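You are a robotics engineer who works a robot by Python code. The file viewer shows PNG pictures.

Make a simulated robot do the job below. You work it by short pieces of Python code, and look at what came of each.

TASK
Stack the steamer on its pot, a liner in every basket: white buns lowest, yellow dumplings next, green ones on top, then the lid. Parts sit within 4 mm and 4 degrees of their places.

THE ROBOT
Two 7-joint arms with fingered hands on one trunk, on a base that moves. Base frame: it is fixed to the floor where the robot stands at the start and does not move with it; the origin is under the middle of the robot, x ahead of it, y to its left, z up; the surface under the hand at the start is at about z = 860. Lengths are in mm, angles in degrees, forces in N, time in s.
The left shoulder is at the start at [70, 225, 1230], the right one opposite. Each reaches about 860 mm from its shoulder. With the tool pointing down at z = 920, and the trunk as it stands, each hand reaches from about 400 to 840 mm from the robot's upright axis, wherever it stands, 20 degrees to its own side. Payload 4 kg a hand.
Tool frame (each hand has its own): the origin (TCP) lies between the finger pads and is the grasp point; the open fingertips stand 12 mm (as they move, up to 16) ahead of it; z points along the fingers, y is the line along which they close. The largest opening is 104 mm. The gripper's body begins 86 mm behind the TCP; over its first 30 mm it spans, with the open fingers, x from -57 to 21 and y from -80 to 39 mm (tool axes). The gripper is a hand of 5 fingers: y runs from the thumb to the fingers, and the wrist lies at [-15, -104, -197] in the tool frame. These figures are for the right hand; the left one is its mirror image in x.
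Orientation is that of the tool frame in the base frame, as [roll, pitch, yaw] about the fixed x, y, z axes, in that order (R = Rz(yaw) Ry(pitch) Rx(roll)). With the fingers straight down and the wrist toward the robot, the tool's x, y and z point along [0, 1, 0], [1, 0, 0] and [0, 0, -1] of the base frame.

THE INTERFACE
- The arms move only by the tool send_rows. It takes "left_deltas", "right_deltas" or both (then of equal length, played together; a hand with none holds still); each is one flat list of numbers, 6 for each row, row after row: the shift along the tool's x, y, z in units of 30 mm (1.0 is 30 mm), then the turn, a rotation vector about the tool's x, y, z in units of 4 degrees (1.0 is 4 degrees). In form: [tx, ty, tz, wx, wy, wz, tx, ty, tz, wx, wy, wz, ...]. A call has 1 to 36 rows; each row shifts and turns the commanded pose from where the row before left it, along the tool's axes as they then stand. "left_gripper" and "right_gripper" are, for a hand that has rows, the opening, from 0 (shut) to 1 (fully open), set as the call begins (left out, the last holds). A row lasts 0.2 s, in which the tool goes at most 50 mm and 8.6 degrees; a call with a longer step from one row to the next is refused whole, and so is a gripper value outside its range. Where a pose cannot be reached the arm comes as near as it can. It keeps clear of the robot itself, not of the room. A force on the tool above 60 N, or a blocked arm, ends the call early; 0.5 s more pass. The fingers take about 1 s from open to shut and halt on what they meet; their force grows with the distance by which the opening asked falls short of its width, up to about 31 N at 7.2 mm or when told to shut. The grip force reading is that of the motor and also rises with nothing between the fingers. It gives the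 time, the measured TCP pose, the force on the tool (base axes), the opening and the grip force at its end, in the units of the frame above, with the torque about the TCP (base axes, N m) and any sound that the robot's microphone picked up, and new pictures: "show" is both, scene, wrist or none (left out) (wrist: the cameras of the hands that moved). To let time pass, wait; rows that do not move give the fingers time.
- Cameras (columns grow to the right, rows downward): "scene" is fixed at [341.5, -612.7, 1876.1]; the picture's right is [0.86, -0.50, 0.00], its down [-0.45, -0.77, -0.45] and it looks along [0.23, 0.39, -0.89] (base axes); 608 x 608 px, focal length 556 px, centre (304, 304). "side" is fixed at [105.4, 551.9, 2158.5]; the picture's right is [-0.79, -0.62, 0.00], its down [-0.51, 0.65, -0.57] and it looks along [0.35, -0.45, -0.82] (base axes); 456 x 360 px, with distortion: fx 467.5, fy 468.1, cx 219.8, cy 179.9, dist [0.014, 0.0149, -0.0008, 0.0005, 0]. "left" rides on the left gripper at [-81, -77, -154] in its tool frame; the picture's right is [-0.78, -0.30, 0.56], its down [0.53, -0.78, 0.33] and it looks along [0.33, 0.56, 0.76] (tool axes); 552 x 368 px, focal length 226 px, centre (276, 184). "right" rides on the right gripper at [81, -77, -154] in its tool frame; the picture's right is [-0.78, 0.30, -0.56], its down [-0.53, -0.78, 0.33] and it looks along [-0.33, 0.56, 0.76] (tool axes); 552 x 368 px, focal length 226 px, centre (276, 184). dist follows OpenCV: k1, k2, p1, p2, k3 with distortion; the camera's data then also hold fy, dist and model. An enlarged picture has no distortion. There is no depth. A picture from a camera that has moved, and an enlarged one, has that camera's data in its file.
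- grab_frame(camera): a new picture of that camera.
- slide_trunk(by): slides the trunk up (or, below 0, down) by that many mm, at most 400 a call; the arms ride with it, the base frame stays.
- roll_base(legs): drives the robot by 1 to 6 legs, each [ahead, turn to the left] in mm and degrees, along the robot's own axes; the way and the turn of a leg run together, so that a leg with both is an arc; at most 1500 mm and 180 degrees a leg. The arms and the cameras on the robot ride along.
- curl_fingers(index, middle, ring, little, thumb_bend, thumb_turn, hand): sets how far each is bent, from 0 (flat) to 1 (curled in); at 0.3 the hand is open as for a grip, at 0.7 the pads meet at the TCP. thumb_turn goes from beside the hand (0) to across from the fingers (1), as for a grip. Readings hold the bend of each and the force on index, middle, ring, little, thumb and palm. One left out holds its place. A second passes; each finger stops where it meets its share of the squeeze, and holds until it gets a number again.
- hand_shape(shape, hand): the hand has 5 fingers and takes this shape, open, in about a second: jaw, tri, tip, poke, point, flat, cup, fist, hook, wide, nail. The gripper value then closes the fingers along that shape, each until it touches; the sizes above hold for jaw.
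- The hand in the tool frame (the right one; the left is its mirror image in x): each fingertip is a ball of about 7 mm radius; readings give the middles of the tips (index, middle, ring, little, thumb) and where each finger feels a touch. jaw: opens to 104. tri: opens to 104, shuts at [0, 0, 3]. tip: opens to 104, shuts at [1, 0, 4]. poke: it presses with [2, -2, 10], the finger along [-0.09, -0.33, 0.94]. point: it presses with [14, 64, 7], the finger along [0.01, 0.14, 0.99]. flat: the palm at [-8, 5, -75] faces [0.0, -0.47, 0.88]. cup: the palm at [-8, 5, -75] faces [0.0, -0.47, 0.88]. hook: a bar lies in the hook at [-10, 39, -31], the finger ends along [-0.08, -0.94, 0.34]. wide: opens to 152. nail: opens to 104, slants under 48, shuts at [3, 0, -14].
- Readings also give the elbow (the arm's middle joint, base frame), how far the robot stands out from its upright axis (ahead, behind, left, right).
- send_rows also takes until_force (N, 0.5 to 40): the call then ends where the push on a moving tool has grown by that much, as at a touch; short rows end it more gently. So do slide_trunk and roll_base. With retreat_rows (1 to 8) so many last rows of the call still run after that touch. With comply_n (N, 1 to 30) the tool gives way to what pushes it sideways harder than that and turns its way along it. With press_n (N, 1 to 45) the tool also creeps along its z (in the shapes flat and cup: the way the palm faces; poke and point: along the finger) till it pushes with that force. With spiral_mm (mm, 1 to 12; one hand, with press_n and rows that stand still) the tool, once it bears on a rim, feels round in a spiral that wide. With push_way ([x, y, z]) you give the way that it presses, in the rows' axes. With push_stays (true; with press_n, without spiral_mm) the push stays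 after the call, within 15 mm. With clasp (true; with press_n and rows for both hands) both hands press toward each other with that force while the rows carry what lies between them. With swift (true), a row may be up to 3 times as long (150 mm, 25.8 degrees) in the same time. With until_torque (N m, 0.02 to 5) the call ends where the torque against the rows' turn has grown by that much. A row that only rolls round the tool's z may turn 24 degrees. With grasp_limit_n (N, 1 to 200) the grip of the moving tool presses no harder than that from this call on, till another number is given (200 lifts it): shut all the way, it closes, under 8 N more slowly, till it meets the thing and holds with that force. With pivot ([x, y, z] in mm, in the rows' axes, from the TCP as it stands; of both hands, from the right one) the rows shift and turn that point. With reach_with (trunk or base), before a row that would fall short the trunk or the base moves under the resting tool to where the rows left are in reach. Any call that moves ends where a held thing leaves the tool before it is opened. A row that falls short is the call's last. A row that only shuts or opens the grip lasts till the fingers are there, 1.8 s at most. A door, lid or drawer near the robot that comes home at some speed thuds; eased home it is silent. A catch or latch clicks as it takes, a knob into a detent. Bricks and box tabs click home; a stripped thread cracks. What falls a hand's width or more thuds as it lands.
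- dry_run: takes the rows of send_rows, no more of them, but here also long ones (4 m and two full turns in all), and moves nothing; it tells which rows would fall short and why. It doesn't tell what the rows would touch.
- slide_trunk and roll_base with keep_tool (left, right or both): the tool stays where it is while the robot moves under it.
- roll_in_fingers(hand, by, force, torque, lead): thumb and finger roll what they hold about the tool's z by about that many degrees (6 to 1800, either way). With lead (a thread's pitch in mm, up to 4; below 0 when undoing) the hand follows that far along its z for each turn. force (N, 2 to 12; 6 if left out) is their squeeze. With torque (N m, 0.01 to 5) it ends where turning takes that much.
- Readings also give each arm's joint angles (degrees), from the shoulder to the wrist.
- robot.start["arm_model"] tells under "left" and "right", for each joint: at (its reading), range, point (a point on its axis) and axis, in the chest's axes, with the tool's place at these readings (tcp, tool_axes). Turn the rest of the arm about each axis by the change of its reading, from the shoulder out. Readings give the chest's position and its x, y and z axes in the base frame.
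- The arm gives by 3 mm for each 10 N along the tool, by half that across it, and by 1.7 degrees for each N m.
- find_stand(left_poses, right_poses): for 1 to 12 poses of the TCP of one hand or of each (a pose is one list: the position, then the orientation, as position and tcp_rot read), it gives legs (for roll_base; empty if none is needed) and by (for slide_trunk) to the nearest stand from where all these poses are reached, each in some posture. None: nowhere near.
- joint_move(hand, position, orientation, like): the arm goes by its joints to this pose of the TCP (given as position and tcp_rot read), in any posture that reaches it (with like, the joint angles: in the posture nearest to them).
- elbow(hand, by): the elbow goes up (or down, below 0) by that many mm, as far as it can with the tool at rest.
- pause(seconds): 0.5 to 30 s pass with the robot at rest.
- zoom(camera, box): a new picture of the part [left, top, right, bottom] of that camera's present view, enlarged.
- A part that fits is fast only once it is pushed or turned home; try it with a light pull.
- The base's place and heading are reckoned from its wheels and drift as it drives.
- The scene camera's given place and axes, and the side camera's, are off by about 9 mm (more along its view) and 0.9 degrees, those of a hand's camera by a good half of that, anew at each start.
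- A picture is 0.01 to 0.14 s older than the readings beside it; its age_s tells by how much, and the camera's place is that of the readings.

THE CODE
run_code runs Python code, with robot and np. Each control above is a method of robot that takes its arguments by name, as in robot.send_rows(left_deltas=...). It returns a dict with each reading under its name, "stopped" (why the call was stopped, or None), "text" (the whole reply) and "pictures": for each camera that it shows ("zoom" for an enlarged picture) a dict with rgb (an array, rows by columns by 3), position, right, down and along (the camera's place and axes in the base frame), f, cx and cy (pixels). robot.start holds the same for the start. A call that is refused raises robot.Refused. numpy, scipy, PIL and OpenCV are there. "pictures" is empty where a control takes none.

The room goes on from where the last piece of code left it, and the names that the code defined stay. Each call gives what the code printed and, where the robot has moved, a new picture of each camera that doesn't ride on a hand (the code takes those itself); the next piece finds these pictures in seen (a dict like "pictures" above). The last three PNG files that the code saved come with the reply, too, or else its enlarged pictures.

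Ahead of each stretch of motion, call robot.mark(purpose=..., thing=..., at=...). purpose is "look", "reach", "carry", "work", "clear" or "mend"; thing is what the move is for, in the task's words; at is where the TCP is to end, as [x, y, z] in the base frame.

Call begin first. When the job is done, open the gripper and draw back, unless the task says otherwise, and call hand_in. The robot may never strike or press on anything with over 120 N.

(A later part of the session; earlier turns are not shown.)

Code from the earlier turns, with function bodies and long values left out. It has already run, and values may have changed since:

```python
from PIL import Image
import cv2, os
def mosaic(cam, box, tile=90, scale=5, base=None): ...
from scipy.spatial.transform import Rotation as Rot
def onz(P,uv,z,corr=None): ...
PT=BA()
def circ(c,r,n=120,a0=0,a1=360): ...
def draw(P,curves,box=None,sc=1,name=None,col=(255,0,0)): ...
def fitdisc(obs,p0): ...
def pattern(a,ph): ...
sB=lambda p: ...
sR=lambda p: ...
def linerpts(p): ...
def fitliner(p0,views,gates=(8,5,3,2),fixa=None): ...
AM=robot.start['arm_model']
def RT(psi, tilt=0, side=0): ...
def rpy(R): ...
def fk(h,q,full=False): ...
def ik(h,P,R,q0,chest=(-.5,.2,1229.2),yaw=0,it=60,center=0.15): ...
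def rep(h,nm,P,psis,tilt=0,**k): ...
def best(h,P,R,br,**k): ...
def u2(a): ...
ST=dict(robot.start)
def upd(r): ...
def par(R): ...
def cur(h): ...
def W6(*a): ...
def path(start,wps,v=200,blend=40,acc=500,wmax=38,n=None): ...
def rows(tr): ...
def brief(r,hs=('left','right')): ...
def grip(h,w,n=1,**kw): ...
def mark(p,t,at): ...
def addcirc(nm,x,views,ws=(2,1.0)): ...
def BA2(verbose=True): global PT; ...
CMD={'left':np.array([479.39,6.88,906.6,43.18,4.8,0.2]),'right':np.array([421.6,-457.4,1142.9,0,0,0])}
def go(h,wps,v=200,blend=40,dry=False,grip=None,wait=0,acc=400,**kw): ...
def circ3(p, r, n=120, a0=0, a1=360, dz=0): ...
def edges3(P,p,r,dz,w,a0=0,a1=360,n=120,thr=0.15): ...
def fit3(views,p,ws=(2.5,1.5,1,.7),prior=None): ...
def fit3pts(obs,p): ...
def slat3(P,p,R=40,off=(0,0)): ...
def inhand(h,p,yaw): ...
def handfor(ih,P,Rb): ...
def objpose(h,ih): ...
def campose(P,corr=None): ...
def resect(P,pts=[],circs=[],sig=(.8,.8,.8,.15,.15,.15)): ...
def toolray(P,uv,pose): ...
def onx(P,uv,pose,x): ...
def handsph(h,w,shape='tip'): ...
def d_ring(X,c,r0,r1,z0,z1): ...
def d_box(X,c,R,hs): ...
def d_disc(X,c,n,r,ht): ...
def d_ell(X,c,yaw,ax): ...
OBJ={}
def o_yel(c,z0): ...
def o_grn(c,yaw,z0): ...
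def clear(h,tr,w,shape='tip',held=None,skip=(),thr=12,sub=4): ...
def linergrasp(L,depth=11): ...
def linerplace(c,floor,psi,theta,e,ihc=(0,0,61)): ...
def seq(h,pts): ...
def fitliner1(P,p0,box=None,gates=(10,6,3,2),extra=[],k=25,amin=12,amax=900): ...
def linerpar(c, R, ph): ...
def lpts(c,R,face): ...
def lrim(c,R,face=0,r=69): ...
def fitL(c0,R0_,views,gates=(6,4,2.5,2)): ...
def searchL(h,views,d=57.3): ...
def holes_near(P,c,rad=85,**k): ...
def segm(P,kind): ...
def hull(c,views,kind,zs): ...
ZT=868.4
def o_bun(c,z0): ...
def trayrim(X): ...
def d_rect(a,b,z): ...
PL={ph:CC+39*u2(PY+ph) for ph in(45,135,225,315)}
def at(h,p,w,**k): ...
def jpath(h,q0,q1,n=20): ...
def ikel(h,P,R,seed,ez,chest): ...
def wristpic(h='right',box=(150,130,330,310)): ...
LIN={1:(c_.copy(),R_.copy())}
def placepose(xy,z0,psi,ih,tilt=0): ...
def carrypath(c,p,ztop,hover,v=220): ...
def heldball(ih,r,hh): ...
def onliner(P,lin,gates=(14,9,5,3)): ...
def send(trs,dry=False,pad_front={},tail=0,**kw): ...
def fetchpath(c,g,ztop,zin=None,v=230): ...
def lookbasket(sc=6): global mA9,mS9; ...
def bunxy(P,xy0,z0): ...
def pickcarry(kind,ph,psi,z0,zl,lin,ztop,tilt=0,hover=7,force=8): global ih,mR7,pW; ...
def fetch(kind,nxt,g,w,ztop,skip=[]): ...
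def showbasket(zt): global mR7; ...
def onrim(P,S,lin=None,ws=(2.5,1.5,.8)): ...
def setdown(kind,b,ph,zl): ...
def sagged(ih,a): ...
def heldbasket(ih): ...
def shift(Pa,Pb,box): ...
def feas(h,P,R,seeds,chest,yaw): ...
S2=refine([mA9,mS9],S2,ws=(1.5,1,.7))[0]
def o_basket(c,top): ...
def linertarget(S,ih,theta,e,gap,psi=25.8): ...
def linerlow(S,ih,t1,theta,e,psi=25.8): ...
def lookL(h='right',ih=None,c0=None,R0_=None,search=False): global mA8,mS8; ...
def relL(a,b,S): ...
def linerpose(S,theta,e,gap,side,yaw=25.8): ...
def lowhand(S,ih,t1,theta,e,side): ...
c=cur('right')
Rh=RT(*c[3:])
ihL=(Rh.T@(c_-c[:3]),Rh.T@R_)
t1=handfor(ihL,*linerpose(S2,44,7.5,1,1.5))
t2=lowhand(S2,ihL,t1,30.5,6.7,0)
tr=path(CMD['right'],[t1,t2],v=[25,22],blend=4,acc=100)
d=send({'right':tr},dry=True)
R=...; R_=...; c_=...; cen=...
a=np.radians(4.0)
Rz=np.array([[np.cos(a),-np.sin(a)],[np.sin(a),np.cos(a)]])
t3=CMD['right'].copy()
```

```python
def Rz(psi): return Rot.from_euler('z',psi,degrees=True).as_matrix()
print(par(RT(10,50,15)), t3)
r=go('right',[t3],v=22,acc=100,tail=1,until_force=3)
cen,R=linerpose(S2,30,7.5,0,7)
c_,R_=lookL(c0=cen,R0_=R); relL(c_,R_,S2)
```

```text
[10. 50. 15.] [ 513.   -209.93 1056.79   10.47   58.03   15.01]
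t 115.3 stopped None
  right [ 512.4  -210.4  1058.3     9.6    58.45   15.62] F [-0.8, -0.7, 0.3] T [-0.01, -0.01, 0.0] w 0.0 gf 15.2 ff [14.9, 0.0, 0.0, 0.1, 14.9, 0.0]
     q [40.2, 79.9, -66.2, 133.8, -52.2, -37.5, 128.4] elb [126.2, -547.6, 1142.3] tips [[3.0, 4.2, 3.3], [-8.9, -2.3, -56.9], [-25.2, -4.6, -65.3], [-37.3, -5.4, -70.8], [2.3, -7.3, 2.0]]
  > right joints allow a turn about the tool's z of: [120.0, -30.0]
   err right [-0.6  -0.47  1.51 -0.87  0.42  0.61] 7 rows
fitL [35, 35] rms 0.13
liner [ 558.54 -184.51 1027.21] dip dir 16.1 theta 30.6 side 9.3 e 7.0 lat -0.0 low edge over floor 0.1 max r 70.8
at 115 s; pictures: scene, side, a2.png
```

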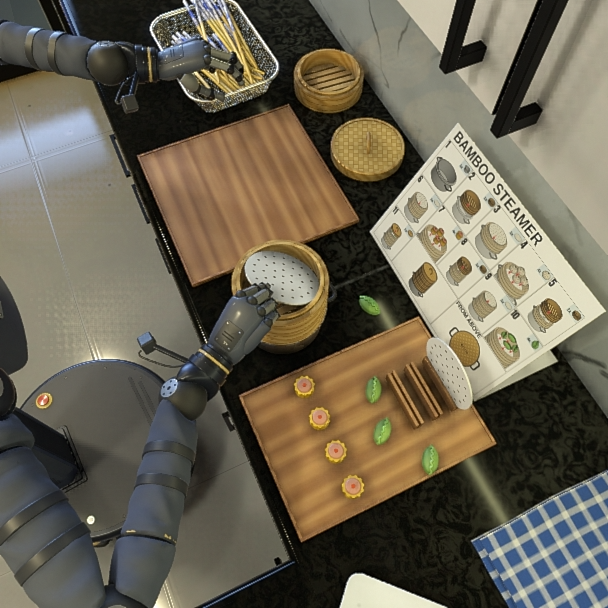

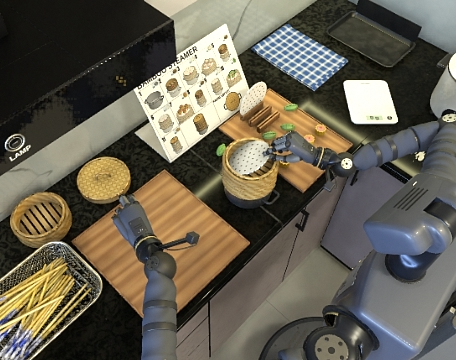

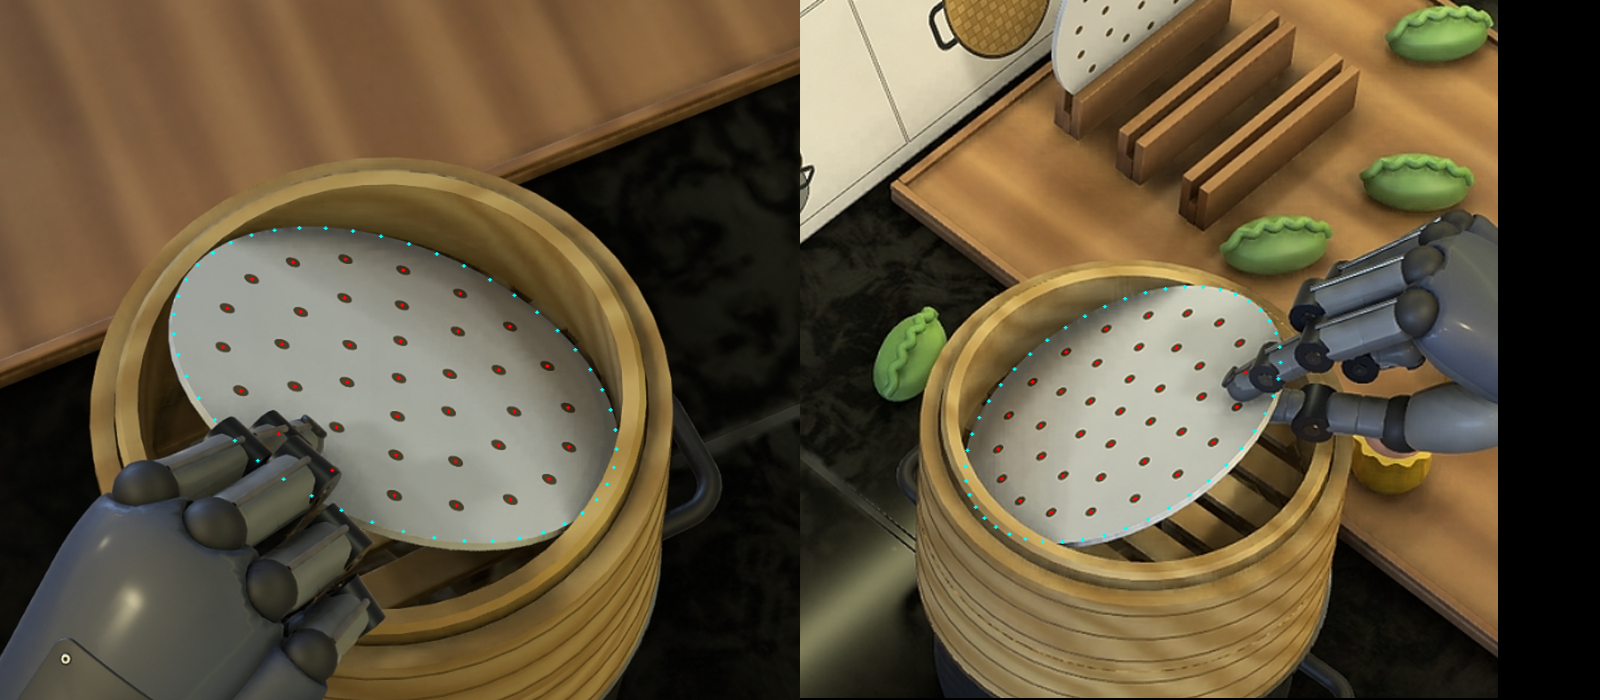

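```python
t4=CMD['right']+np.r_[-36*u2(17),3,0,0,0]
tr=path(CMD['right'],[t4],120,40,500); clear('right',tr,12,thr=8)
mark('clear','liner',t4)
r=go('right',[t4],v=120,acc=500,grip=12,wait=2); print(r['text'][-300:])
c_,R_=lookL(c0=np.r_[S2[:2],992],R0_=RT(25,90)); print(c_, c_[:2]-S2[:2], np.degrees(np.arctan2(R_[1,2],R_[0,2])), R_)
```

```text
clear right : S2~thumb 6.4@0.0/3
t 117.4 stopped None
  right [ 477.2  -219.6  1059.8     9.6    58.45   15.62] F [0.2, 1.0, 0.4] T [0.0, 0.04, 0.0] w 12.4 gf 0.1 ff [0.0, 0.1, 0.1, 0.1, 0.0, 0.0]
     q [36.4, 86.7, -67.0, 139.0, -58.2, -40.7, 134.1] elb [99.4, -554.5, 1169.5] tips [[0.7, 12.6, 4.2], [-8.0, -4.4, -46.3], [-24.8, -6.8, -54.9], [-35.9, -9.3, -62.0], [-0.4, -13.6, 2.2]]
  > right joints allow a turn about the tool's z of: [20.0, -40.0]
   err right [-1.37  0.85  0.01 -0.87  0.42  0.61] 5 rows
9.5]
right joints allow a turn about the tool's z of: [20.0, -40.0]
trunk travel left (down, up): [-690.0, 250.0]
robot x, y, heading: [-3.2, -1.2, -0.1]
stands out: [700.0, 270.0, 574.0, 622.0]
chest position: [0.0, 0.8, 1194.5]
chest axes: [[1.0, 0.0, -0.0003], [0.0, 1.0, 0.0], [0.0003, 0.0, 1.0]]
fitL [33, 31] rms 0.14
[ 553.27 -185.94  991.89] [1.5  0.51] 26.120231803717207 [[-0.44 -0.    0.9 ]
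 [ 0.9  -0.    0.44]
 [ 0.    1.    0.  ]]
at 117 s; pictures: scene, side, a2.png
```

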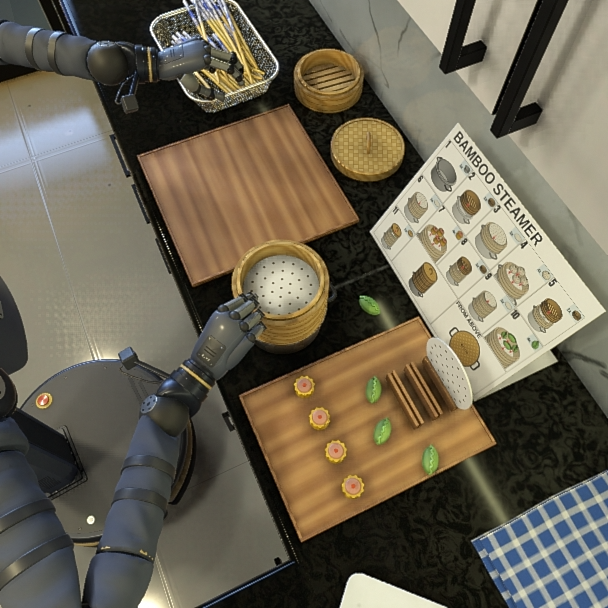

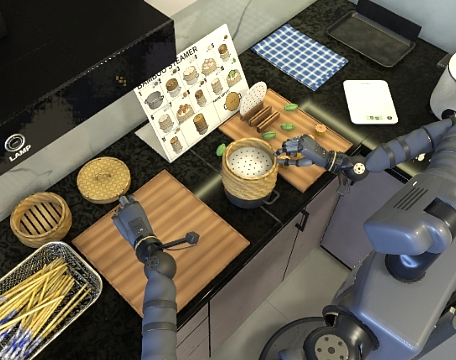

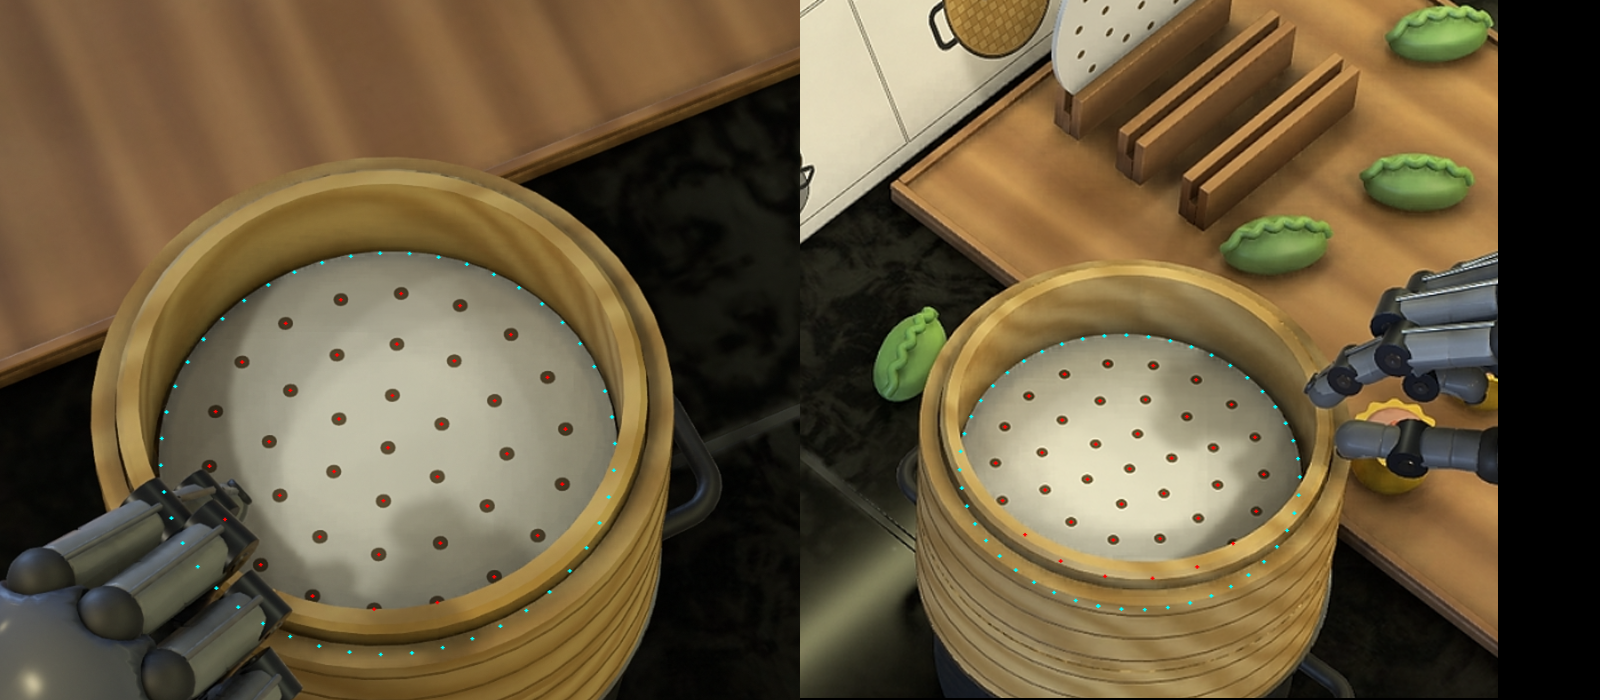

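```python
LIN[2]=(c_.copy(),R_.copy())
mY=mosaic('scene',[280,365,380,505],scale=6)
print({k:PT[k] for k in PT if k[0]=='Y'})
cv=[]
for k in ['Y1','Y2','Y3','Y4']:
    p=np.array(PT[k]); cv+= [circ(np.r_[p[:2],895],19,30),np.array([np.r_[p[:2],898]]),circ(np.r_[p[:2],872],17.5,30)]
Image.fromarray(draw(mY,cv,sc=1.5)).save('a1.png')
```

```text
{'Y1': array([ 511.68, -339.02,  898.48]), 'Y2': array([ 504.94, -404.69,  898.24]), 'Y3': array([ 498.39, -470.39,  898.2 ]), 'Y4': array([ 491.88, -536.37,  898.19])}
at 117 s; pictures: a1.png
```

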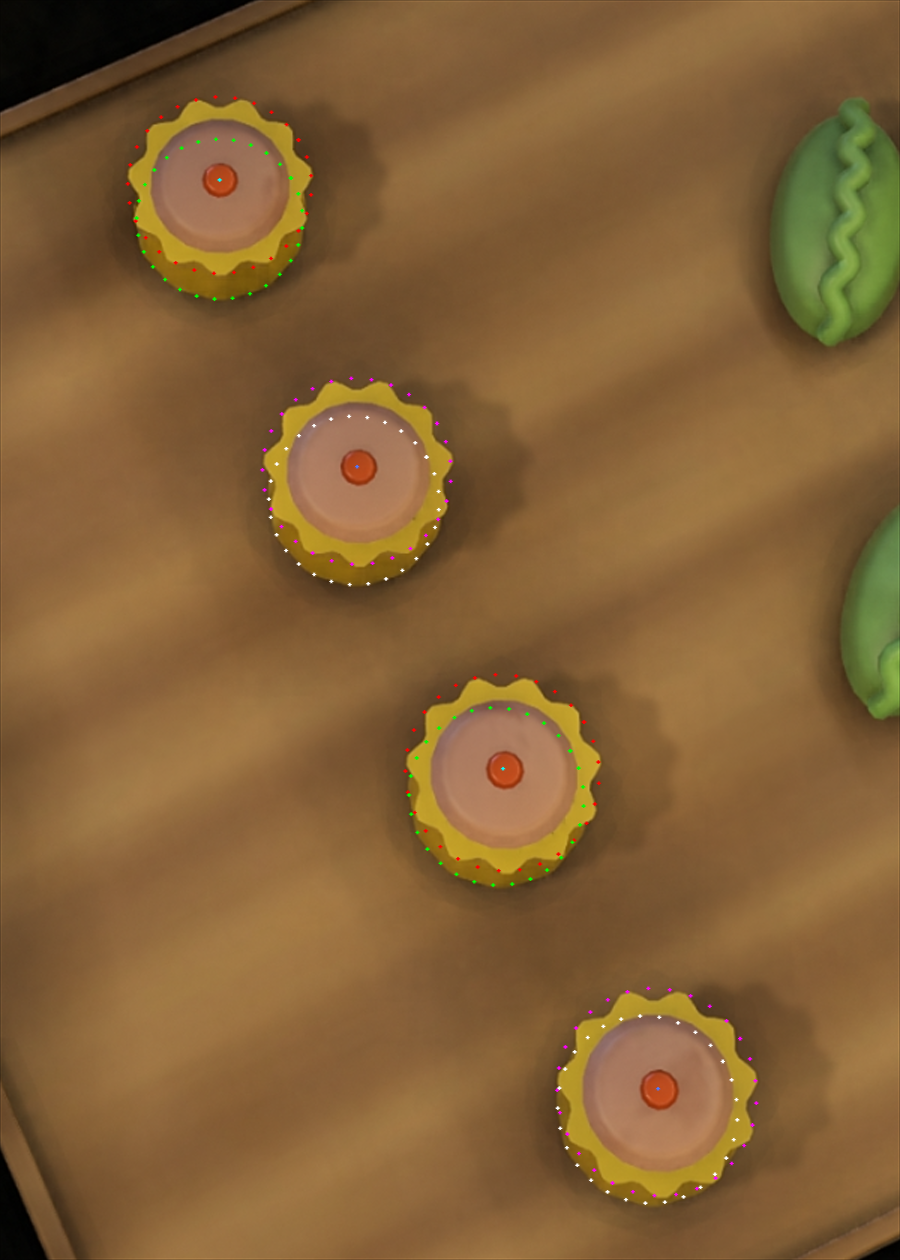

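```python
z=robot.zoom(camera='scene',box=[410,218,456,264])['pictures']['zoom']
Image.fromarray(z['rgb']).resize((900,900),Image.BICUBIC).save('a1.png')
```

```text
at 117 s; pictures: a1.png
```

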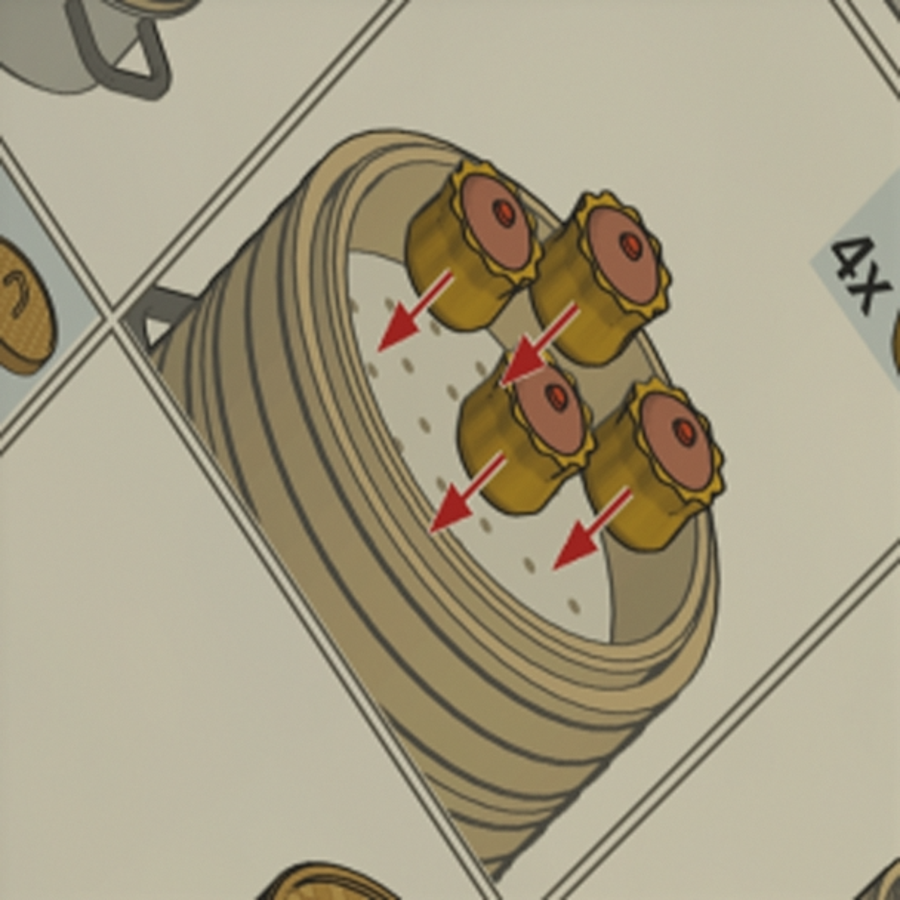

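```python
def reddots(P,amin=30):
    a=P['rgb'].astype(np.float32)+1; r,g,b=a[...,0],a[...,1],a[...,2]
    m=((r/g>1.95)&(r/b>2.8)&(r>60)).astype(np.uint8); m=cv2.morphologyEx(m,cv2.MORPH_CLOSE,np.ones((5,5),np.uint8))
    n,lab,st,cen=cv2.connectedComponentsWithStats(m)
    return np.array([cen[i]+0.5 for i in range(1,n) if st[i,4]>amin]).reshape(-1,2)
def yelxy(P,xy0,z0):
    d=reddots(P); X=onz(P,d,z0+29.8); i=np.linalg.norm(X[:,:2]-xy0,axis=1).argmin(); return X[i,:2],len(d)
for k in ['Y1','Y2','Y3','Y4']: print(k,yelxy(mY,PT[k][:2],ZT))
c0=CMD['right']; g=np.r_[PT['Y1'][:2],886,39,0,0]
tr=path(c0,[np.r_[480,-285,1062,22,36,8],np.r_[g[:2],950,g[3:]],g+[0,0,14,0,0,0],g],v=[200,230,150,45],blend=[40,15,5,0],acc=420)
clear('right',tr,46,thr=10,skip=['table'])
send({'right':tr},dry=True); print(tr[::2])
```

```text
Y1 (array([ 511.66, -339.3 ]), 4)
Y2 (array([ 505.07, -405.11]), 4)
Y3 (array([ 498.53, -470.92]), 4)
Y4 (array([ 491.93, -536.73]), 4)
clear right : Y1~thumb 4.0@11.5/13; trayrim~index 9.1@13.0/13; S2~thumb 6.5@0.0/13
13 rows: every row is in reach
[[ 478.57 -220.45 1059.79   10.47   58.03   15.01]
 [ 478.92 -236.23 1060.33   13.29   52.64   13.29]
 [ 480.05 -274.11 1060.55   20.12   39.55    9.16]
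 [ 489.78 -301.67 1027.43   27.25   24.89    5.53]
 [ 502.94 -324.11  980.92   34.31    9.94    2.21]
 [ 511.68 -339.02  928.5    39.      0.      0.  ]
 [ 511.68 -339.02  892.06   39.      0.      0.  ]]
at 117 s; pictures: scene, side
```

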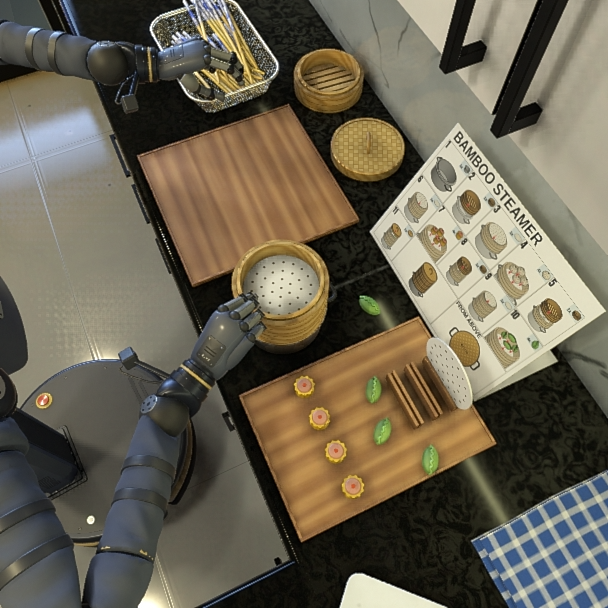

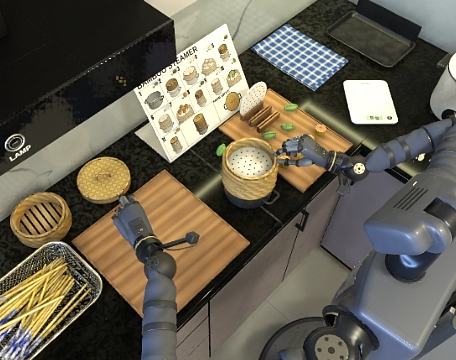

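```python
for k in ['Y1','Y2','Y3','Y4']: PT[k][:2]=0.5*(PT[k][:2]+yelxy(mY,PT[k][:2],ZT)[0])
g=np.r_[PT['Y1'][:2],886,39,0,0]
tr=path(CMD['right'],[np.r_[478,-285,1066,22,36,8],np.r_[g[:2],950,g[3:]],g+[0,0,14,0,0,0],g],v=[200,230,150,45],blend=[40,15,5,0],acc=420)
clear('right',tr,50,thr=10,skip=['table'])
mark('reach','yellow dumpling',g)
r=send({'right':tr},right_gripper=50/104)
P=wristpic(); c=cur('right'); xy,n=yelxy(P,c[:2],ZT); print(xy,n,RT(*c[3:]).T@(np.r_[xy,ZT]-c[:3]))
Image.fromarray(draw(P,[circ(np.r_[xy,895],19,30),np.array([np.r_[xy,898.2]]),circ(np.r_[xy,872],17.5,30)])).save('a1.png')
```

```text
clear right : Y1~thumb 6.0@11.5/13; trayrim~index 8.1@13.0/13; S2~thumb 6.0@0.0/13
t 120.6 stopped None
  right [ 512.1 -339.2  886.3   39.1    0.2   -0.1] F [0.9, 0.0, -0.3] T [0.01, 0.01, 0.01] w 48.1 gf 0.0 ff [0.1, 0.0, 0.0, 0.0, 0.0, 0.0]
     q [-49.7, 128.9, 7.8, 102.8, -2.6, 10.5, 102.1] elb [241.6, -482.3, 1315.5] tips [[-0.1, 31.5, 3.9], [-8.8, -3.7, -46.6], [-24.8, -6.8, -54.9], [-35.9, -9.3, -62.0], [-0.9, -32.8, 1.8]]
  > right joints allow a turn about the tool's z of: [130.0, -70.0]
   err right [ 0.43 -0.04  0.3   0.1   0.2  -0.1 ] 13 rows
[ 512.65 -340.3 ] 2 [-1.17 -0.33 17.9 ]
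at 121 s; pictures: scene, side, a1.png
```

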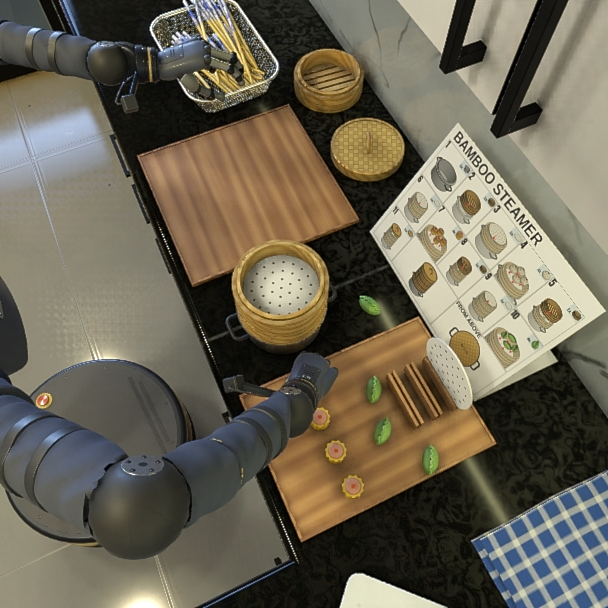

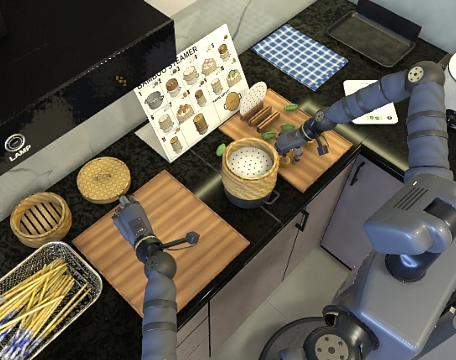

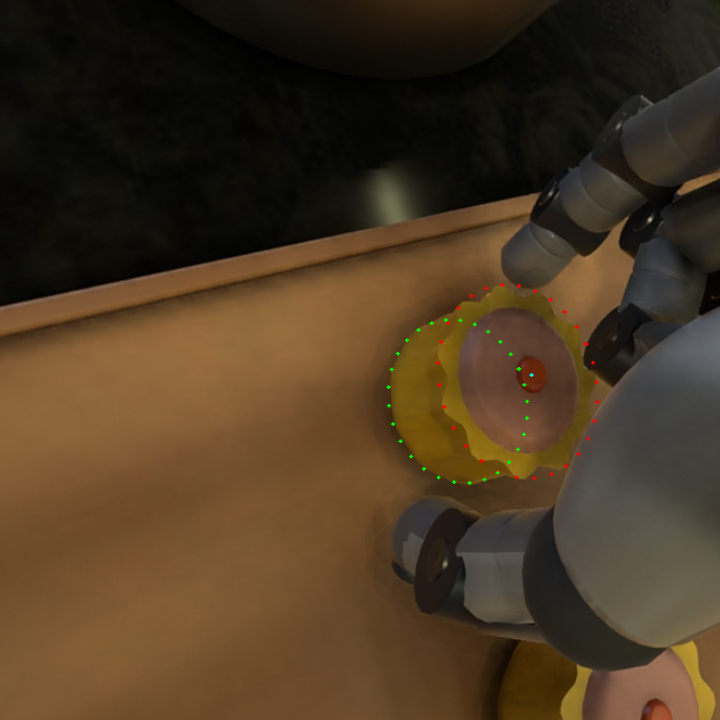

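```python
print(np.array(AM['right']['range']))
ZL2=993.7
for ph,psi in [(135,39),(315,39),(225,128),(45,128)]:
    p=placepose(PL[ph],ZL2,psi,np.array([0,0,17.9])); tr=carrypath(CMD['right'],p,1070,7)
    print(ph); r=send({'right':np.vstack([tr,p])},dry=True); print(r['text'][:600])
print(robot.start['arm_model']['right'].keys())
```

```text
[[ -66.  170.]
 [ -23.  147.]
 [-147.  147.]
 [   2.  144.]
 [-164.  164.]
 [-115.  115.]
 [-172.  172.]]
135
13 rows: right hand would fall short: row 9, 10 (row 9: joint 2, 7 at its end (1 is at the shoulder); short by 15.0 mm and 0.0 degrees; another posture of the arm reaches the last pose; with reach_with the robot looks for a place from which the rows are in reach)
right hand would fall short: row 9, 10 (row 9: joint 2, 7 at its end (1 is at the shoulder); short by 15.0 mm and 0.0 degrees; another posture of the arm reaches the last pose; with reach_with the robot looks for a place from which the rows are in reach)
right fingertips at the last pose, as now bent (base frame): [[552.0, -136.0, 1009.0], [529.0, -166.0, 1060.0], [537.0, -180.0, 1067.0], [542.0, -190.0, 1074.0], [501.0, -177.0, 1009.0]]
315
13 rows: every row is in reach
every row is in reach
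right fingertips at the last pose, as now bent (base frame): [[603.0, -195.0, 1009.0], [580.0, -225.0, 1059.0], [588.0, -239.0, 1067.0], [593.0, -249.0, 1074.0], [552.0, -236.0, 1009.0]]
225
17 rows: every row is in reach
every row is in reach
right fingertips at the last pose, as now bent (base frame): [[503.0, -185.0, 1008.0], [532.0, -209.0, 1059.0], [547.0, -201.0, 1068.0], [556.0, -196.0, 1075.0], [543.0, -237.0, 1009.0]]
45
17 rows: right hand would fall short: row 12, 13, 15 (row 12: joint 1, 2 at its end (1 is at the shoulder); short by 16.0 mm and 6.0 degrees; another posture of the arm reaches the last pose; with reach_with the robot looks for a place from which the rows are in reach)
right hand would fall short: row 12, 13, 15 (row 12: joint 1, 2 at its end (1 is at the shoulder); short by 16.0 mm and 6.0 degrees; another posture of the arm reaches the last pose; with reach_with the robot looks for a place from which the rows are in reach)
right fingertips at the last pose, as now bent (base frame): [[562.0, -135.0, 1009.0], [591.0, -158.0, 1060.0], [606.0, -150.0, 1068.0], [616.0, -145.0, 1075.0], [602.0, -186.0, 1010.0]]
dict_keys(['at', 'range', 'point', 'axis', 'slides', 'tcp', 'tool_axes'])
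at 121 s; pictures: scene, side
```

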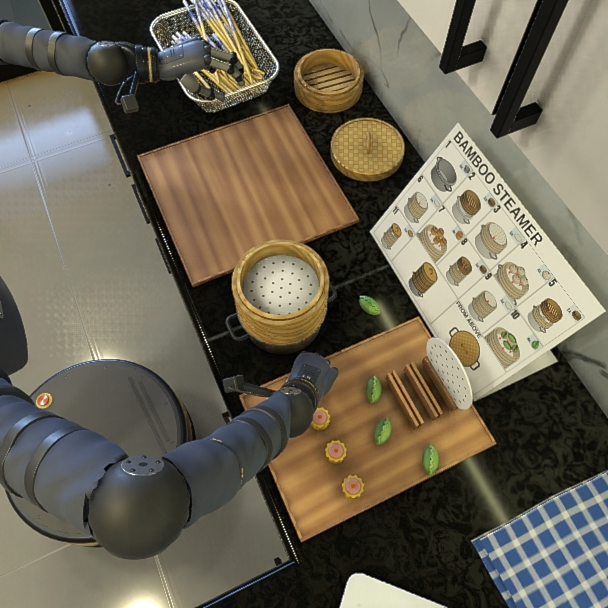

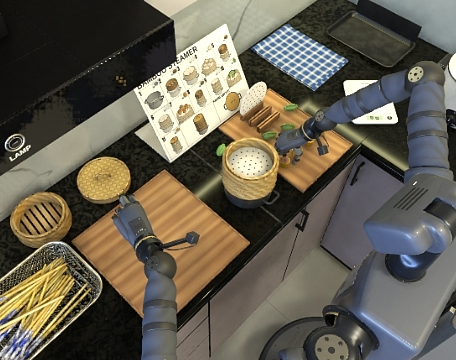

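```python
ch=np.array(ST['chest position']); c=cur('right'); q=np.array(ST['right_joints'] if 'right_joints' in ST else ST[[k for k in ST if k.startswith('right') and 'joint' in k and 'allow' not in k][0]]); print(q,ch)
q0=q.copy()
for ez in range(1310,1040,-20):
    q,e,el=ikel('right',c[:3],RT(*c[3:]),q,ez,ch); print(ez,np.round(q),round(e,1),np.round(el))
for nm,p in [('135',np.r_[PL[135],1070,39,0,0]),('45',np.r_[PL[45],1070,128,0,0]),('225',np.r_[PL[225],1070,128,0,0]),('315',np.r_[PL[315],1070,39,0,0])]:
    q=np.array([40,70,-60,110,-20,-20,100.]); print(nm)
    for ez in range(1050,1400,50):
        q,e,el=ikel('right',p[:3],RT(*p[3:]),q,ez,ch); print('  ',ez,np.round(q),round(e,1),np.round(el))
```

```text
[-49.7 128.9   7.8 102.8  -2.6  10.5 102.1] [  -0.1    0.5 1194.5]
1310 [-50. 127.   9. 103. -10.  11. 108.] 0.0 [ 238. -484. 1310.]
1290 [-52. 122.  15. 103. -39.  13. 134.] 0.0 [ 224. -501. 1290.]
1270 [-55. 117.  22. 103. -56.  17. 147.] 0.0 [ 211. -514. 1270.]
1250 [-60. 113.  31. 103. -66.  21. 154.] 0.0 [ 200. -523. 1250.]
1230 [-65. 111.  38. 103. -72.  25. 158.] 1.3 [ 192. -529. 1234.]
1210 [-65. 110.  38. 103. -72.  25. 158.] 7.2 [ 190. -530. 1234.]
1190 [-65. 110.  38. 103. -73.  25. 158.] 13.1 [ 189. -530. 1233.]
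1170 [-65. 110.  39. 103. -73.  25. 158.] 19.0 [ 187. -531. 1232.]
1150 [-65. 109.  39. 103. -73.  25. 158.] 24.9 [ 186. -532. 1232.]
1130 [-65. 109.  39. 104. -74.  25. 158.] 30.8 [ 184. -532. 1231.]
1110 [-65. 109.  39. 104. -74.  25. 158.] 36.7 [ 182. -533. 1230.]
1090 [-65. 108.  39. 104. -74.  25. 159.] 42.6 [ 181. -534. 1229.]
1070 [-65. 108.  39. 104. -75.  26. 159.] 48.5 [ 179. -534. 1229.]
1050 [-65. 108.  39. 104. -75.  26. 159.] 54.4 [ 177. -535. 1228.]
135
   1050 [ 55.  34. -27. 112.  63. -99.  10.] 0.0 [ 308. -402. 1050.]
   1100 [ 64.  44. -42. 112.  71. -88.  16.] 0.0 [ 298. -444. 1100.]
   1150 [ 76.  51. -58. 112.  77. -77.  19.] 0.0 [ 288. -469. 1150.]
   1200 [ 90.  54. -77. 112.  83. -67.  20.] 0.0 [ 278. -481. 1200.]
   1250 [106.  55. -97. 112.  88. -57.  21.] 0.0 [ 268. -483. 1250.]
   1300 [ 121.   52. -116.  112.   95.  -48.   21.] 0.0 [ 259. -474. 1300.]
   1350 [ 134.   47. -133.  112.  103.  -37.   19.] 0.0 [ 250. -454. 1350.]
45
   1050 [ 79.  24. -51.  58. -79. 114.  94.] 32.7 [ 375. -342. 1149.]
   1100 [ 81.  23. -53.  56. -77. 114.  93.] 19.2 [ 377. -340. 1158.]
   1150 [ 83.  23. -56.  54. -75. 114.  92.] 5.7 [ 379. -338. 1167.]
   1200 [ 90.  25. -73.  52. -62. 108.  88.] 0.0 [ 376. -348. 1200.]
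   1250 [101.  26. -99.  52. -43.  99.  82.] 0.0 [ 370. -351. 1250.]
   1300 [ 112.   22. -127.   52.  -21.   93.   72.] 0.0 [ 364. -332. 1300.]
   1350 [ 118.   16. -146.   53.   -5.   91.   64.] 5.7 [ 359. -305. 1332.]
225
   1050 [ 74.  37. -49.  76. -71. 114. 100.] 26.7 [ 336. -410. 1132.]
   1100 [ 76.  37. -51.  75. -70. 114.  99.] 13.0 [ 338. -410. 1140.]
   1150 [ 78.  37. -55.  74. -68. 113.  98.] 0.0 [ 339. -411. 1150.]
   1200 [ 90.  41. -77.  74. -56. 104.  93.] 0.0 [ 330. -428. 1200.]
   1250 [103.  42. -99.  74. -44.  96.  86.] 0.0 [ 323. -429. 1250.]
   1300 [ 115.   38. -121.   74.  -31.   90.   78.] 0.0 [ 318. -416. 1300.]
   1350 [ 125.   31. -143.   74.  -15.   85.   67.] 0.0 [ 315. -383. 1350.]
315
   1050 [  55.   33.  -20.   99.   61. -100.   -4.] 0.0 [ 310. -399. 1050.]
   1100 [ 63.  45. -38.  99.  73. -87.   1.] 0.0 [ 294. -448. 1100.]
   1150 [ 75.  52. -57.  99.  81. -76.   4.] 0.0 [ 281. -474. 1150.]
   1200 [ 90.  56. -78.  99.  89. -65.   5.] 0.0 [ 271. -486. 1200.]
   1250 [ 107.   56. -100.   99.   98.  -56.    4.] 0.0 [ 263. -487. 1250.]
   1300 [ 122.   53. -121.   99.  107.  -46.    1.] 0.0 [ 256. -476. 1300.]
   1350 [ 134.   46. -140.   99.  121.  -36.   -6.] 0.0 [ 251. -453. 1350.]
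at 121 s; pictures: none, as the robot has not moved
```

```python
def lin_dev(T):
    a,b=T[0,:3],T[-1,:3]; d=(b-a)/np.linalg.norm(b-a); X=T[:,:3]-a; s=np.clip(X@d,0,np.linalg.norm(b-a)); return np.linalg.norm(X-s[:,None]*d,axis=1).max()
ps=np.r_[505,-339,1060,39,0,0]
for ez0 in (1330,1380):
  qs,e,el=ikel('right',ps[:3],RT(*ps[3:]),q0,ez0,ch); print('start',np.round(qs),round(e,1),np.round(el))
  for nm,p in [('135',np.r_[PL[135],1075,39,0,0]),('315',np.r_[PL[315],1075,39,0,0])]:
    for ez in (1200,1280,1350):
        q1,e,el=ikel('right',p[:3],RT(*p[3:]),np.array([90,54,-77,112,83,-67,20.]),ez,ch)
        T,E=jpath('right',qs,q1); print('  ',nm,ez,np.round(q1),'dev %.0f'%lin_dev(T),'mid',np.round(T[10]),'zmin %.0f'%T[:,2].min())
```

```text
start [-23. 117.  16. 106. -53.  40. 155.] 0.0 [ 148. -516. 1330.]
   135 1200 [ 90.  54. -76. 112.  83. -68.  20.] dev 170 mid [ 614. -405. 1172.  -12.   51.   25.] zmin 1060
   135 1280 [ 115.   54. -108.  112.   93.  -52.   21.] dev 141 mid [ 606. -364. 1154.   -8.   48.   32.] zmin 1060
   135 1350 [ 134.   47. -132.  112.  104.  -38.   18.] dev 118 mid [ 599. -306. 1138.   -4.   45.   40.] zmin 1060
   315 1200 [ 90.  56. -77.  99.  89. -66.   5.] dev 204 mid [ 625. -466. 1165.  -12.   51.   17.] zmin 1060
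   315 1280 [ 116.   54. -112.   99.  103.  -51.    3.] dev 160 mid [ 621. -422. 1133.   -9.   47.   25.] zmin 1060
   315 1350 [ 134.   46. -139.   99.  121.  -37.   -6.] dev 116 mid [ 620. -356. 1103.   -6.   44.   35.] zmin 1055
start [-19. 128.   4. 106. -33.  32. 141.] 0.0 [ 156. -484. 1380.]
   135 1200 [ 90.  54. -76. 112.  83. -68.  20.] dev 166 mid [ 600. -445. 1135.  -13.   43.   19.] zmin 1060
   135 1280 [ 115.   54. -108.  112.   93.  -52.   21.] dev 138 mid [ 593. -413. 1116.  -12.   41.   27.] zmin 1060
   135 1350 [ 134.   47. -132.  112.  104.  -38.   18.] dev 105 mid [ 590. -358. 1099.   -9.   38.   36.] zmin 1060
   315 1200 [ 90.  56. -77.  99.  89. -66.   5.] dev 210 mid [ 606. -507. 1132.  -13.   44.   11.] zmin 1058
   315 1280 [ 116.   54. -112.   99.  103.  -51.    3.] dev 175 mid [ 600. -473. 1097.  -13.   40.   21.] zmin 1052
   315 1350 [ 134.   46. -139.   99.  121.  -37.   -6.] dev 136 mid [ 602. -412. 1064.  -11.   37.   31.] zmin 1037
at 121 s; pictures: none, as the robot has not moved
```

```python
ps=np.r_[PL[315],1075,39,0,0]
for seed in ([-50,128,40,100,-70,45,160],[-50,128,40,100,100,-45,0]):
 for ez0 in (1300,1350):
  qs,e,el=ikel('right',ps[:3],RT(*ps[3:]),np.array(seed,float),ez0,ch); print('start',np.round(qs),round(e,1),np.round(el))
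  for k in ('Y3','Y4'):
   for psi in (39,):
    for z in (960,1020):
     for ez in (1150,1220):
      for sd in ([60,70,-50,100,60,-40,40.],[60,70,-50,100,-100,40,160.]):
        p=np.r_[PT[k][:2],z,psi,0,0]
        q1,e,el=ikel('right',p[:3],RT(*p[3:]),np.array(sd),ez,ch)
        if e>1: continue
        T,E=jpath('right',qs,q1); print('  ',k,psi,z,ez,np.round(q1),'dev %.0f'%lin_dev(T),'mid',np.round(T[10]),'zmin %.0f'%T[:,2].min())
```

```text
start [-48. 132.  44.  97. -58.  39. 171.] 15.1 [ 252. -460. 1338.]
   Y3 39 960 1150 [ 30.  81. -29.  89. 105. -62. -41.] dev 300 mid [ 631. -552. 1226.   14.   46.  -26.] zmin 960
   Y3 39 960 1150 [ 30.  81. -29.  89. -75.  62. 139.] dev 124 mid [ 514. -498. 1081.   25.   -0.   -8.] zmin 960
   Y3 39 960 1220 [ 132.   82. -143.   89.  122.  -50.  -47.] dev 292 mid [ 532. -663. 1160.   -5.   43.  -13.] zmin 945
   Y3 39 960 1220 [ 132.   82. -144.   89.  -58.   50.  133.] dev 172 mid [ 441. -579. 1044.    9.    5.    1.] zmin 949
   Y3 39 1020 1150 [ 35.  80. -22.  90. 103. -73. -36.] dev 300 mid [ 628. -563. 1274.   10.   51.  -25.] zmin 1020
   Y3 39 1020 1150 [ 35.  80. -22.  90. -77.  73. 144.] dev 98 mid [ 509. -493. 1110.   24.    0.   -7.] zmin 1020
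   Y3 39 1020 1220 [ 134.   84. -135.   90.  118.  -60.  -41.] dev 285 mid [ 531. -675. 1209.   -9.   48.  -13.] zmin 1001
   Y3 39 1020 1220 [ 134.   84. -135.   90.  -62.   60.  139.] dev 140 mid [ 440. -576. 1077.    9.    5.    1.] zmin 1001
   Y4 39 960 1150 [ 30.  81. -27.  77. 110. -68. -53.] dev 321 mid [ 626. -615. 1246.   10.   46.  -32.] zmin 960
   Y4 39 960 1150 [ 30.  81. -27.  77. -70.  68. 127.] dev 130 mid [ 516. -533. 1096.   24.   -0.   -9.] zmin 960
   Y4 39 960 1220 [ 132.   82. -145.   77.  131.  -55.  -61.] dev 296 mid [ 511. -728. 1159.  -10.   42.  -17.] zmin 931
   Y4 39 960 1220 [ 132.   82. -145.   77.  -49.   55.  119.] dev 162 mid [ 431. -613. 1045.    9.    4.    1.] zmin 942
   Y4 39 1020 1150 [ 35.  79. -20.  77. 105. -78. -48.] dev 323 mid [ 619. -626. 1296.    6.   52.  -31.] zmin 1020
   Y4 39 1020 1150 [ 35.  79. -20.  77. -75.  78. 132.] dev 109 mid [ 511. -530. 1126.   24.    0.   -9.] zmin 1020
   Y4 39 1020 1220 [ 135.   84. -136.   77.  124.  -65.  -54.] dev 286 mid [ 509. -739. 1211.  -14.   46.  -18.] zmin 987
   Y4 39 1020 1220 [ 135.   84. -136.   77.  -56.   65.  126.] dev 128 mid [ 430. -612. 1080.    9.    4.   -0.] zmin 995
start [-44. 135.  38.  98. -54.  35. 171.] 3.6 [ 250. -447. 1359.]
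   Y3 39 960 1150 [ 30.  81. -29.  89. 105. -62. -41.] dev 299 mid [ 626. -558. 1223.   12.   44.  -26.] zmin 960
   Y3 39 960 1150 [ 30.  81. -29.  89. -75.  62. 139.] dev 127 mid [ 514. -496. 1085.   24.    1.   -8.] zmin 960
   Y3 39 960 1220 [ 132.   82. -143.   89.  122.  -50.  -47.] dev 297 mid [ 515. -678. 1152.   -9.   42.  -11.] zmin 942
   Y3 39 960 1220 [ 132.   82. -144.   89.  -58.   50.  133.] dev 181 mid [ 435. -585. 1045.    7.    6.    2.] zmin 947
   Y3 39 1020 1150 [ 35.  80. -22.  90. 103. -73. -36.] dev 299 mid [ 623. -568. 1270.    7.   50.  -25.] zmin 1020
   Y3 39 1020 1150 [ 35.  80. -22.  90. -77.  73. 144.] dev 101 mid [ 509. -490. 1114.   24.    1.   -7.] zmin 1020
   Y3 39 1020 1220 [ 134.   84. -135.   90.  118.  -60.  -41.] dev 289 mid [ 514. -690. 1201.  -14.   46.  -11.] zmin 998
   Y3 39 1020 1220 [ 134.   84. -135.   90.  -62.   60.  139.] dev 149 mid [ 433. -581. 1078.    7.    6.    2.] zmin 1000
   Y4 39 960 1150 [ 30.  81. -27.  77. 110. -68. -53.] dev 321 mid [ 620. -621. 1244.    8.   45.  -31.] zmin 960
   Y4 39 960 1150 [ 30.  81. -27.  77. -70.  68. 127.] dev 134 mid [ 517. -531. 1101.   24.    1.   -9.] zmin 960
   Y4 39 960 1220 [ 132.   82. -145.   77.  131.  -55.  -61.] dev 299 mid [ 492. -741. 1151.  -14.   40.  -15.] zmin 927
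   Y4 39 960 1220 [ 132.   82. -145.   77.  -49.   55.  119.] dev 172 mid [ 424. -619. 1047.    6.    6.    2.] zmin 940
   Y4 39 1020 1150 [ 35.  79. -20.  77. 105. -78. -48.] dev 322 mid [ 614. -630. 1293.    3.   50.  -31.] zmin 1020
   Y4 39 1020 1150 [ 35.  79. -20.  77. -75.  78. 132.] dev 113 mid [ 512. -527. 1131.   24.    1.  -10.] zmin 1020
   Y4 39 1020 1220 [ 135.   84. -136.   77.  124.  -65.  -54.] dev 289 mid [ 490. -752. 1202.  -18.   45.  -16.] zmin 982
   Y4 39 1020 1220 [ 135.   84. -136.   77.  -56.   65.  126.] dev 136 mid [ 423. -617. 1081.    7.    6.    1.] zmin 993
start [-58. 127.  60.  99. 108. -47.   1.] 0.0 [ 256. -476. 1300.]
   Y3 39 960 1150 [ 30.  81. -29.  89. 105. -62. -41.] dev 121 mid [ 514. -497. 1079.   23.   -2.   -9.] zmin 960
   Y3 39 960 1150 [ 30.  81. -29.  89. -75.  62. 139.] dev 278 mid [ 631. -459. 1244.   37.   50.  -28.] zmin 960
   Y3 39 960 1220 [ 132.   82. -143.   89.  122.  -50.  -47.] dev 156 mid [ 451. -565. 1045.   11.    2.   -1.] zmin 952
   Y3 39 960 1220 [ 132.   82. -144.   89.  -58.   50.  133.] dev 297 mid [ 561. -606. 1184.    7.   48.  -14.] zmin 960
   Y3 39 1020 1150 [ 35.  80. -22.  90. 103. -73. -36.] dev 96 mid [ 509. -495. 1108.   22.   -2.   -9.] zmin 1020
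   Y3 39 1020 1150 [ 35.  80. -22.  90. -77.  73. 144.] dev 282 mid [ 619. -433. 1294.   46.   55.  -32.] zmin 1020
   Y3 39 1020 1220 [ 134.   84. -135.   90.  118.  -60.  -41.] dev 126 mid [ 449. -565. 1078.   11.    2.   -2.] zmin 1004
   Y3 39 1020 1220 [ 134.   84. -135.   90.  -62.   60.  139.] dev 280 mid [ 563. -581. 1243.   14.   54.  -17.] zmin 1020
   Y4 39 960 1150 [ 30.  81. -27.  77. 110. -68. -53.] dev 124 mid [ 515. -532. 1091.   23.   -2.  -10.] zmin 960
   Y4 39 960 1150 [ 30.  81. -27.  77. -70.  68. 127.] dev 304 mid [ 636. -503. 1268.   40.   51.  -35.] zmin 960
   Y4 39 960 1220 [ 132.   82. -145.   77.  131.  -55.  -61.] dev 145 mid [ 441. -598. 1045.   11.    1.   -1.] zmin 945
   Y4 39 960 1220 [ 132.   82. -145.   77.  -49.   55.  119.] dev 295 mid [ 555. -653. 1191.    7.   48.  -19.] zmin 960
   Y4 39 1020 1150 [ 35.  79. -20.  77. 105. -78. -48.] dev 105 mid [ 509. -533. 1122.   22.   -2.  -10.] zmin 1020
   Y4 39 1020 1150 [ 35.  79. -20.  77. -75.  78. 132.] dev 309 mid [ 623. -478. 1319.   51.   56.  -42.] zmin 1020
   Y4 39 1020 1220 [ 135.   84. -136.   77.  124.  -65.  -54.] dev 116 mid [ 439. -600. 1080.   10.    1.   -2.] zmin 998
   Y4 39 1020 1220 [ 135.   84. -136.   77.  -56.   65.  126.] dev 284 mid [ 557. -629. 1253.   16.   55.  -23.] zmin 1020
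start [-46. 134.  41.  99. 121. -37.  -6.] 0.0 [ 250. -453. 1350.]
   Y3 39 960 1150 [ 30.  81. -29.  89. 105. -62. -41.] dev 126 mid [ 514. -496. 1084.   24.    0.   -8.] zmin 960
   Y3 39 960 1150 [ 30.  81. -29.  89. -75.  62. 139.] dev 267 mid [ 620. -454. 1237.   38.   49.  -25.] zmin 960
   Y3 39 960 1220 [ 132.   82. -143.   89.  122.  -50.  -47.] dev 175 mid [ 438. -580. 1045.    7.    5.    1.] zmin 948
   Y3 39 960 1220 [ 132.   82. -144.   89.  -58.   50.  133.] dev 299 mid [ 535. -621. 1173.    4.   47.  -10.] zmin 960
   Y3 39 1020 1150 [ 35.  80. -22.  90. 103. -73. -36.] dev 100 mid [ 510. -491. 1113.   23.    0.   -8.] zmin 1020
   Y3 39 1020 1150 [ 35.  80. -22.  90. -77.  73. 144.] dev 272 mid [ 609. -426. 1287.   48.   53.  -29.] zmin 1020
   Y3 39 1020 1220 [ 134.   84. -135.   90.  118.  -60.  -41.] dev 144 mid [ 437. -578. 1077.    8.    5.    1.] zmin 1000
   Y3 39 1020 1220 [ 134.   84. -135.   90.  -62.   60.  139.] dev 278 mid [ 539. -596. 1232.   11.   54.  -12.] zmin 1020
   Y4 39 960 1150 [ 30.  81. -27.  77. 110. -68. -53.] dev 132 mid [ 516. -532. 1099.   23.    0.   -9.] zmin 960
   Y4 39 960 1150 [ 30.  81. -27.  77. -70.  68. 127.] dev 296 mid [ 626. -497. 1265.   42.   50.  -34.] zmin 960
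   Y4 39 960 1220 [ 132.   82. -145.   77.  131.  -55.  -61.] dev 167 mid [ 427. -615. 1046.    7.    5.    1.] zmin 941
   Y4 39 960 1220 [ 132.   82. -145.   77.  -49.   55.  119.] dev 299 mid [ 527. -668. 1183.    4.   49.  -15.] zmin 960
   Y4 39 1020 1150 [ 35.  79. -20.  77. 105. -78. -48.] dev 112 mid [ 512. -529. 1129.   23.    0.  -10.] zmin 1020
   Y4 39 1020 1150 [ 35.  79. -20.  77. -75.  78. 132.] dev 301 mid [ 614. -469. 1316.   53.   54.  -40.] zmin 1020
   Y4 39 1020 1220 [ 135.   84. -136.   77.  124.  -65.  -54.] dev 131 mid [ 426. -614. 1080.    7.    5.   -0.] zmin 994
   Y4 39 1020 1220 [ 135.   84. -136.   77.  -56.   65.  126.] dev 283 mid [ 531. -644. 1244.   13.   55.  -19.] zmin 1020
at 121 s; pictures: none, as the robot has not moved
```

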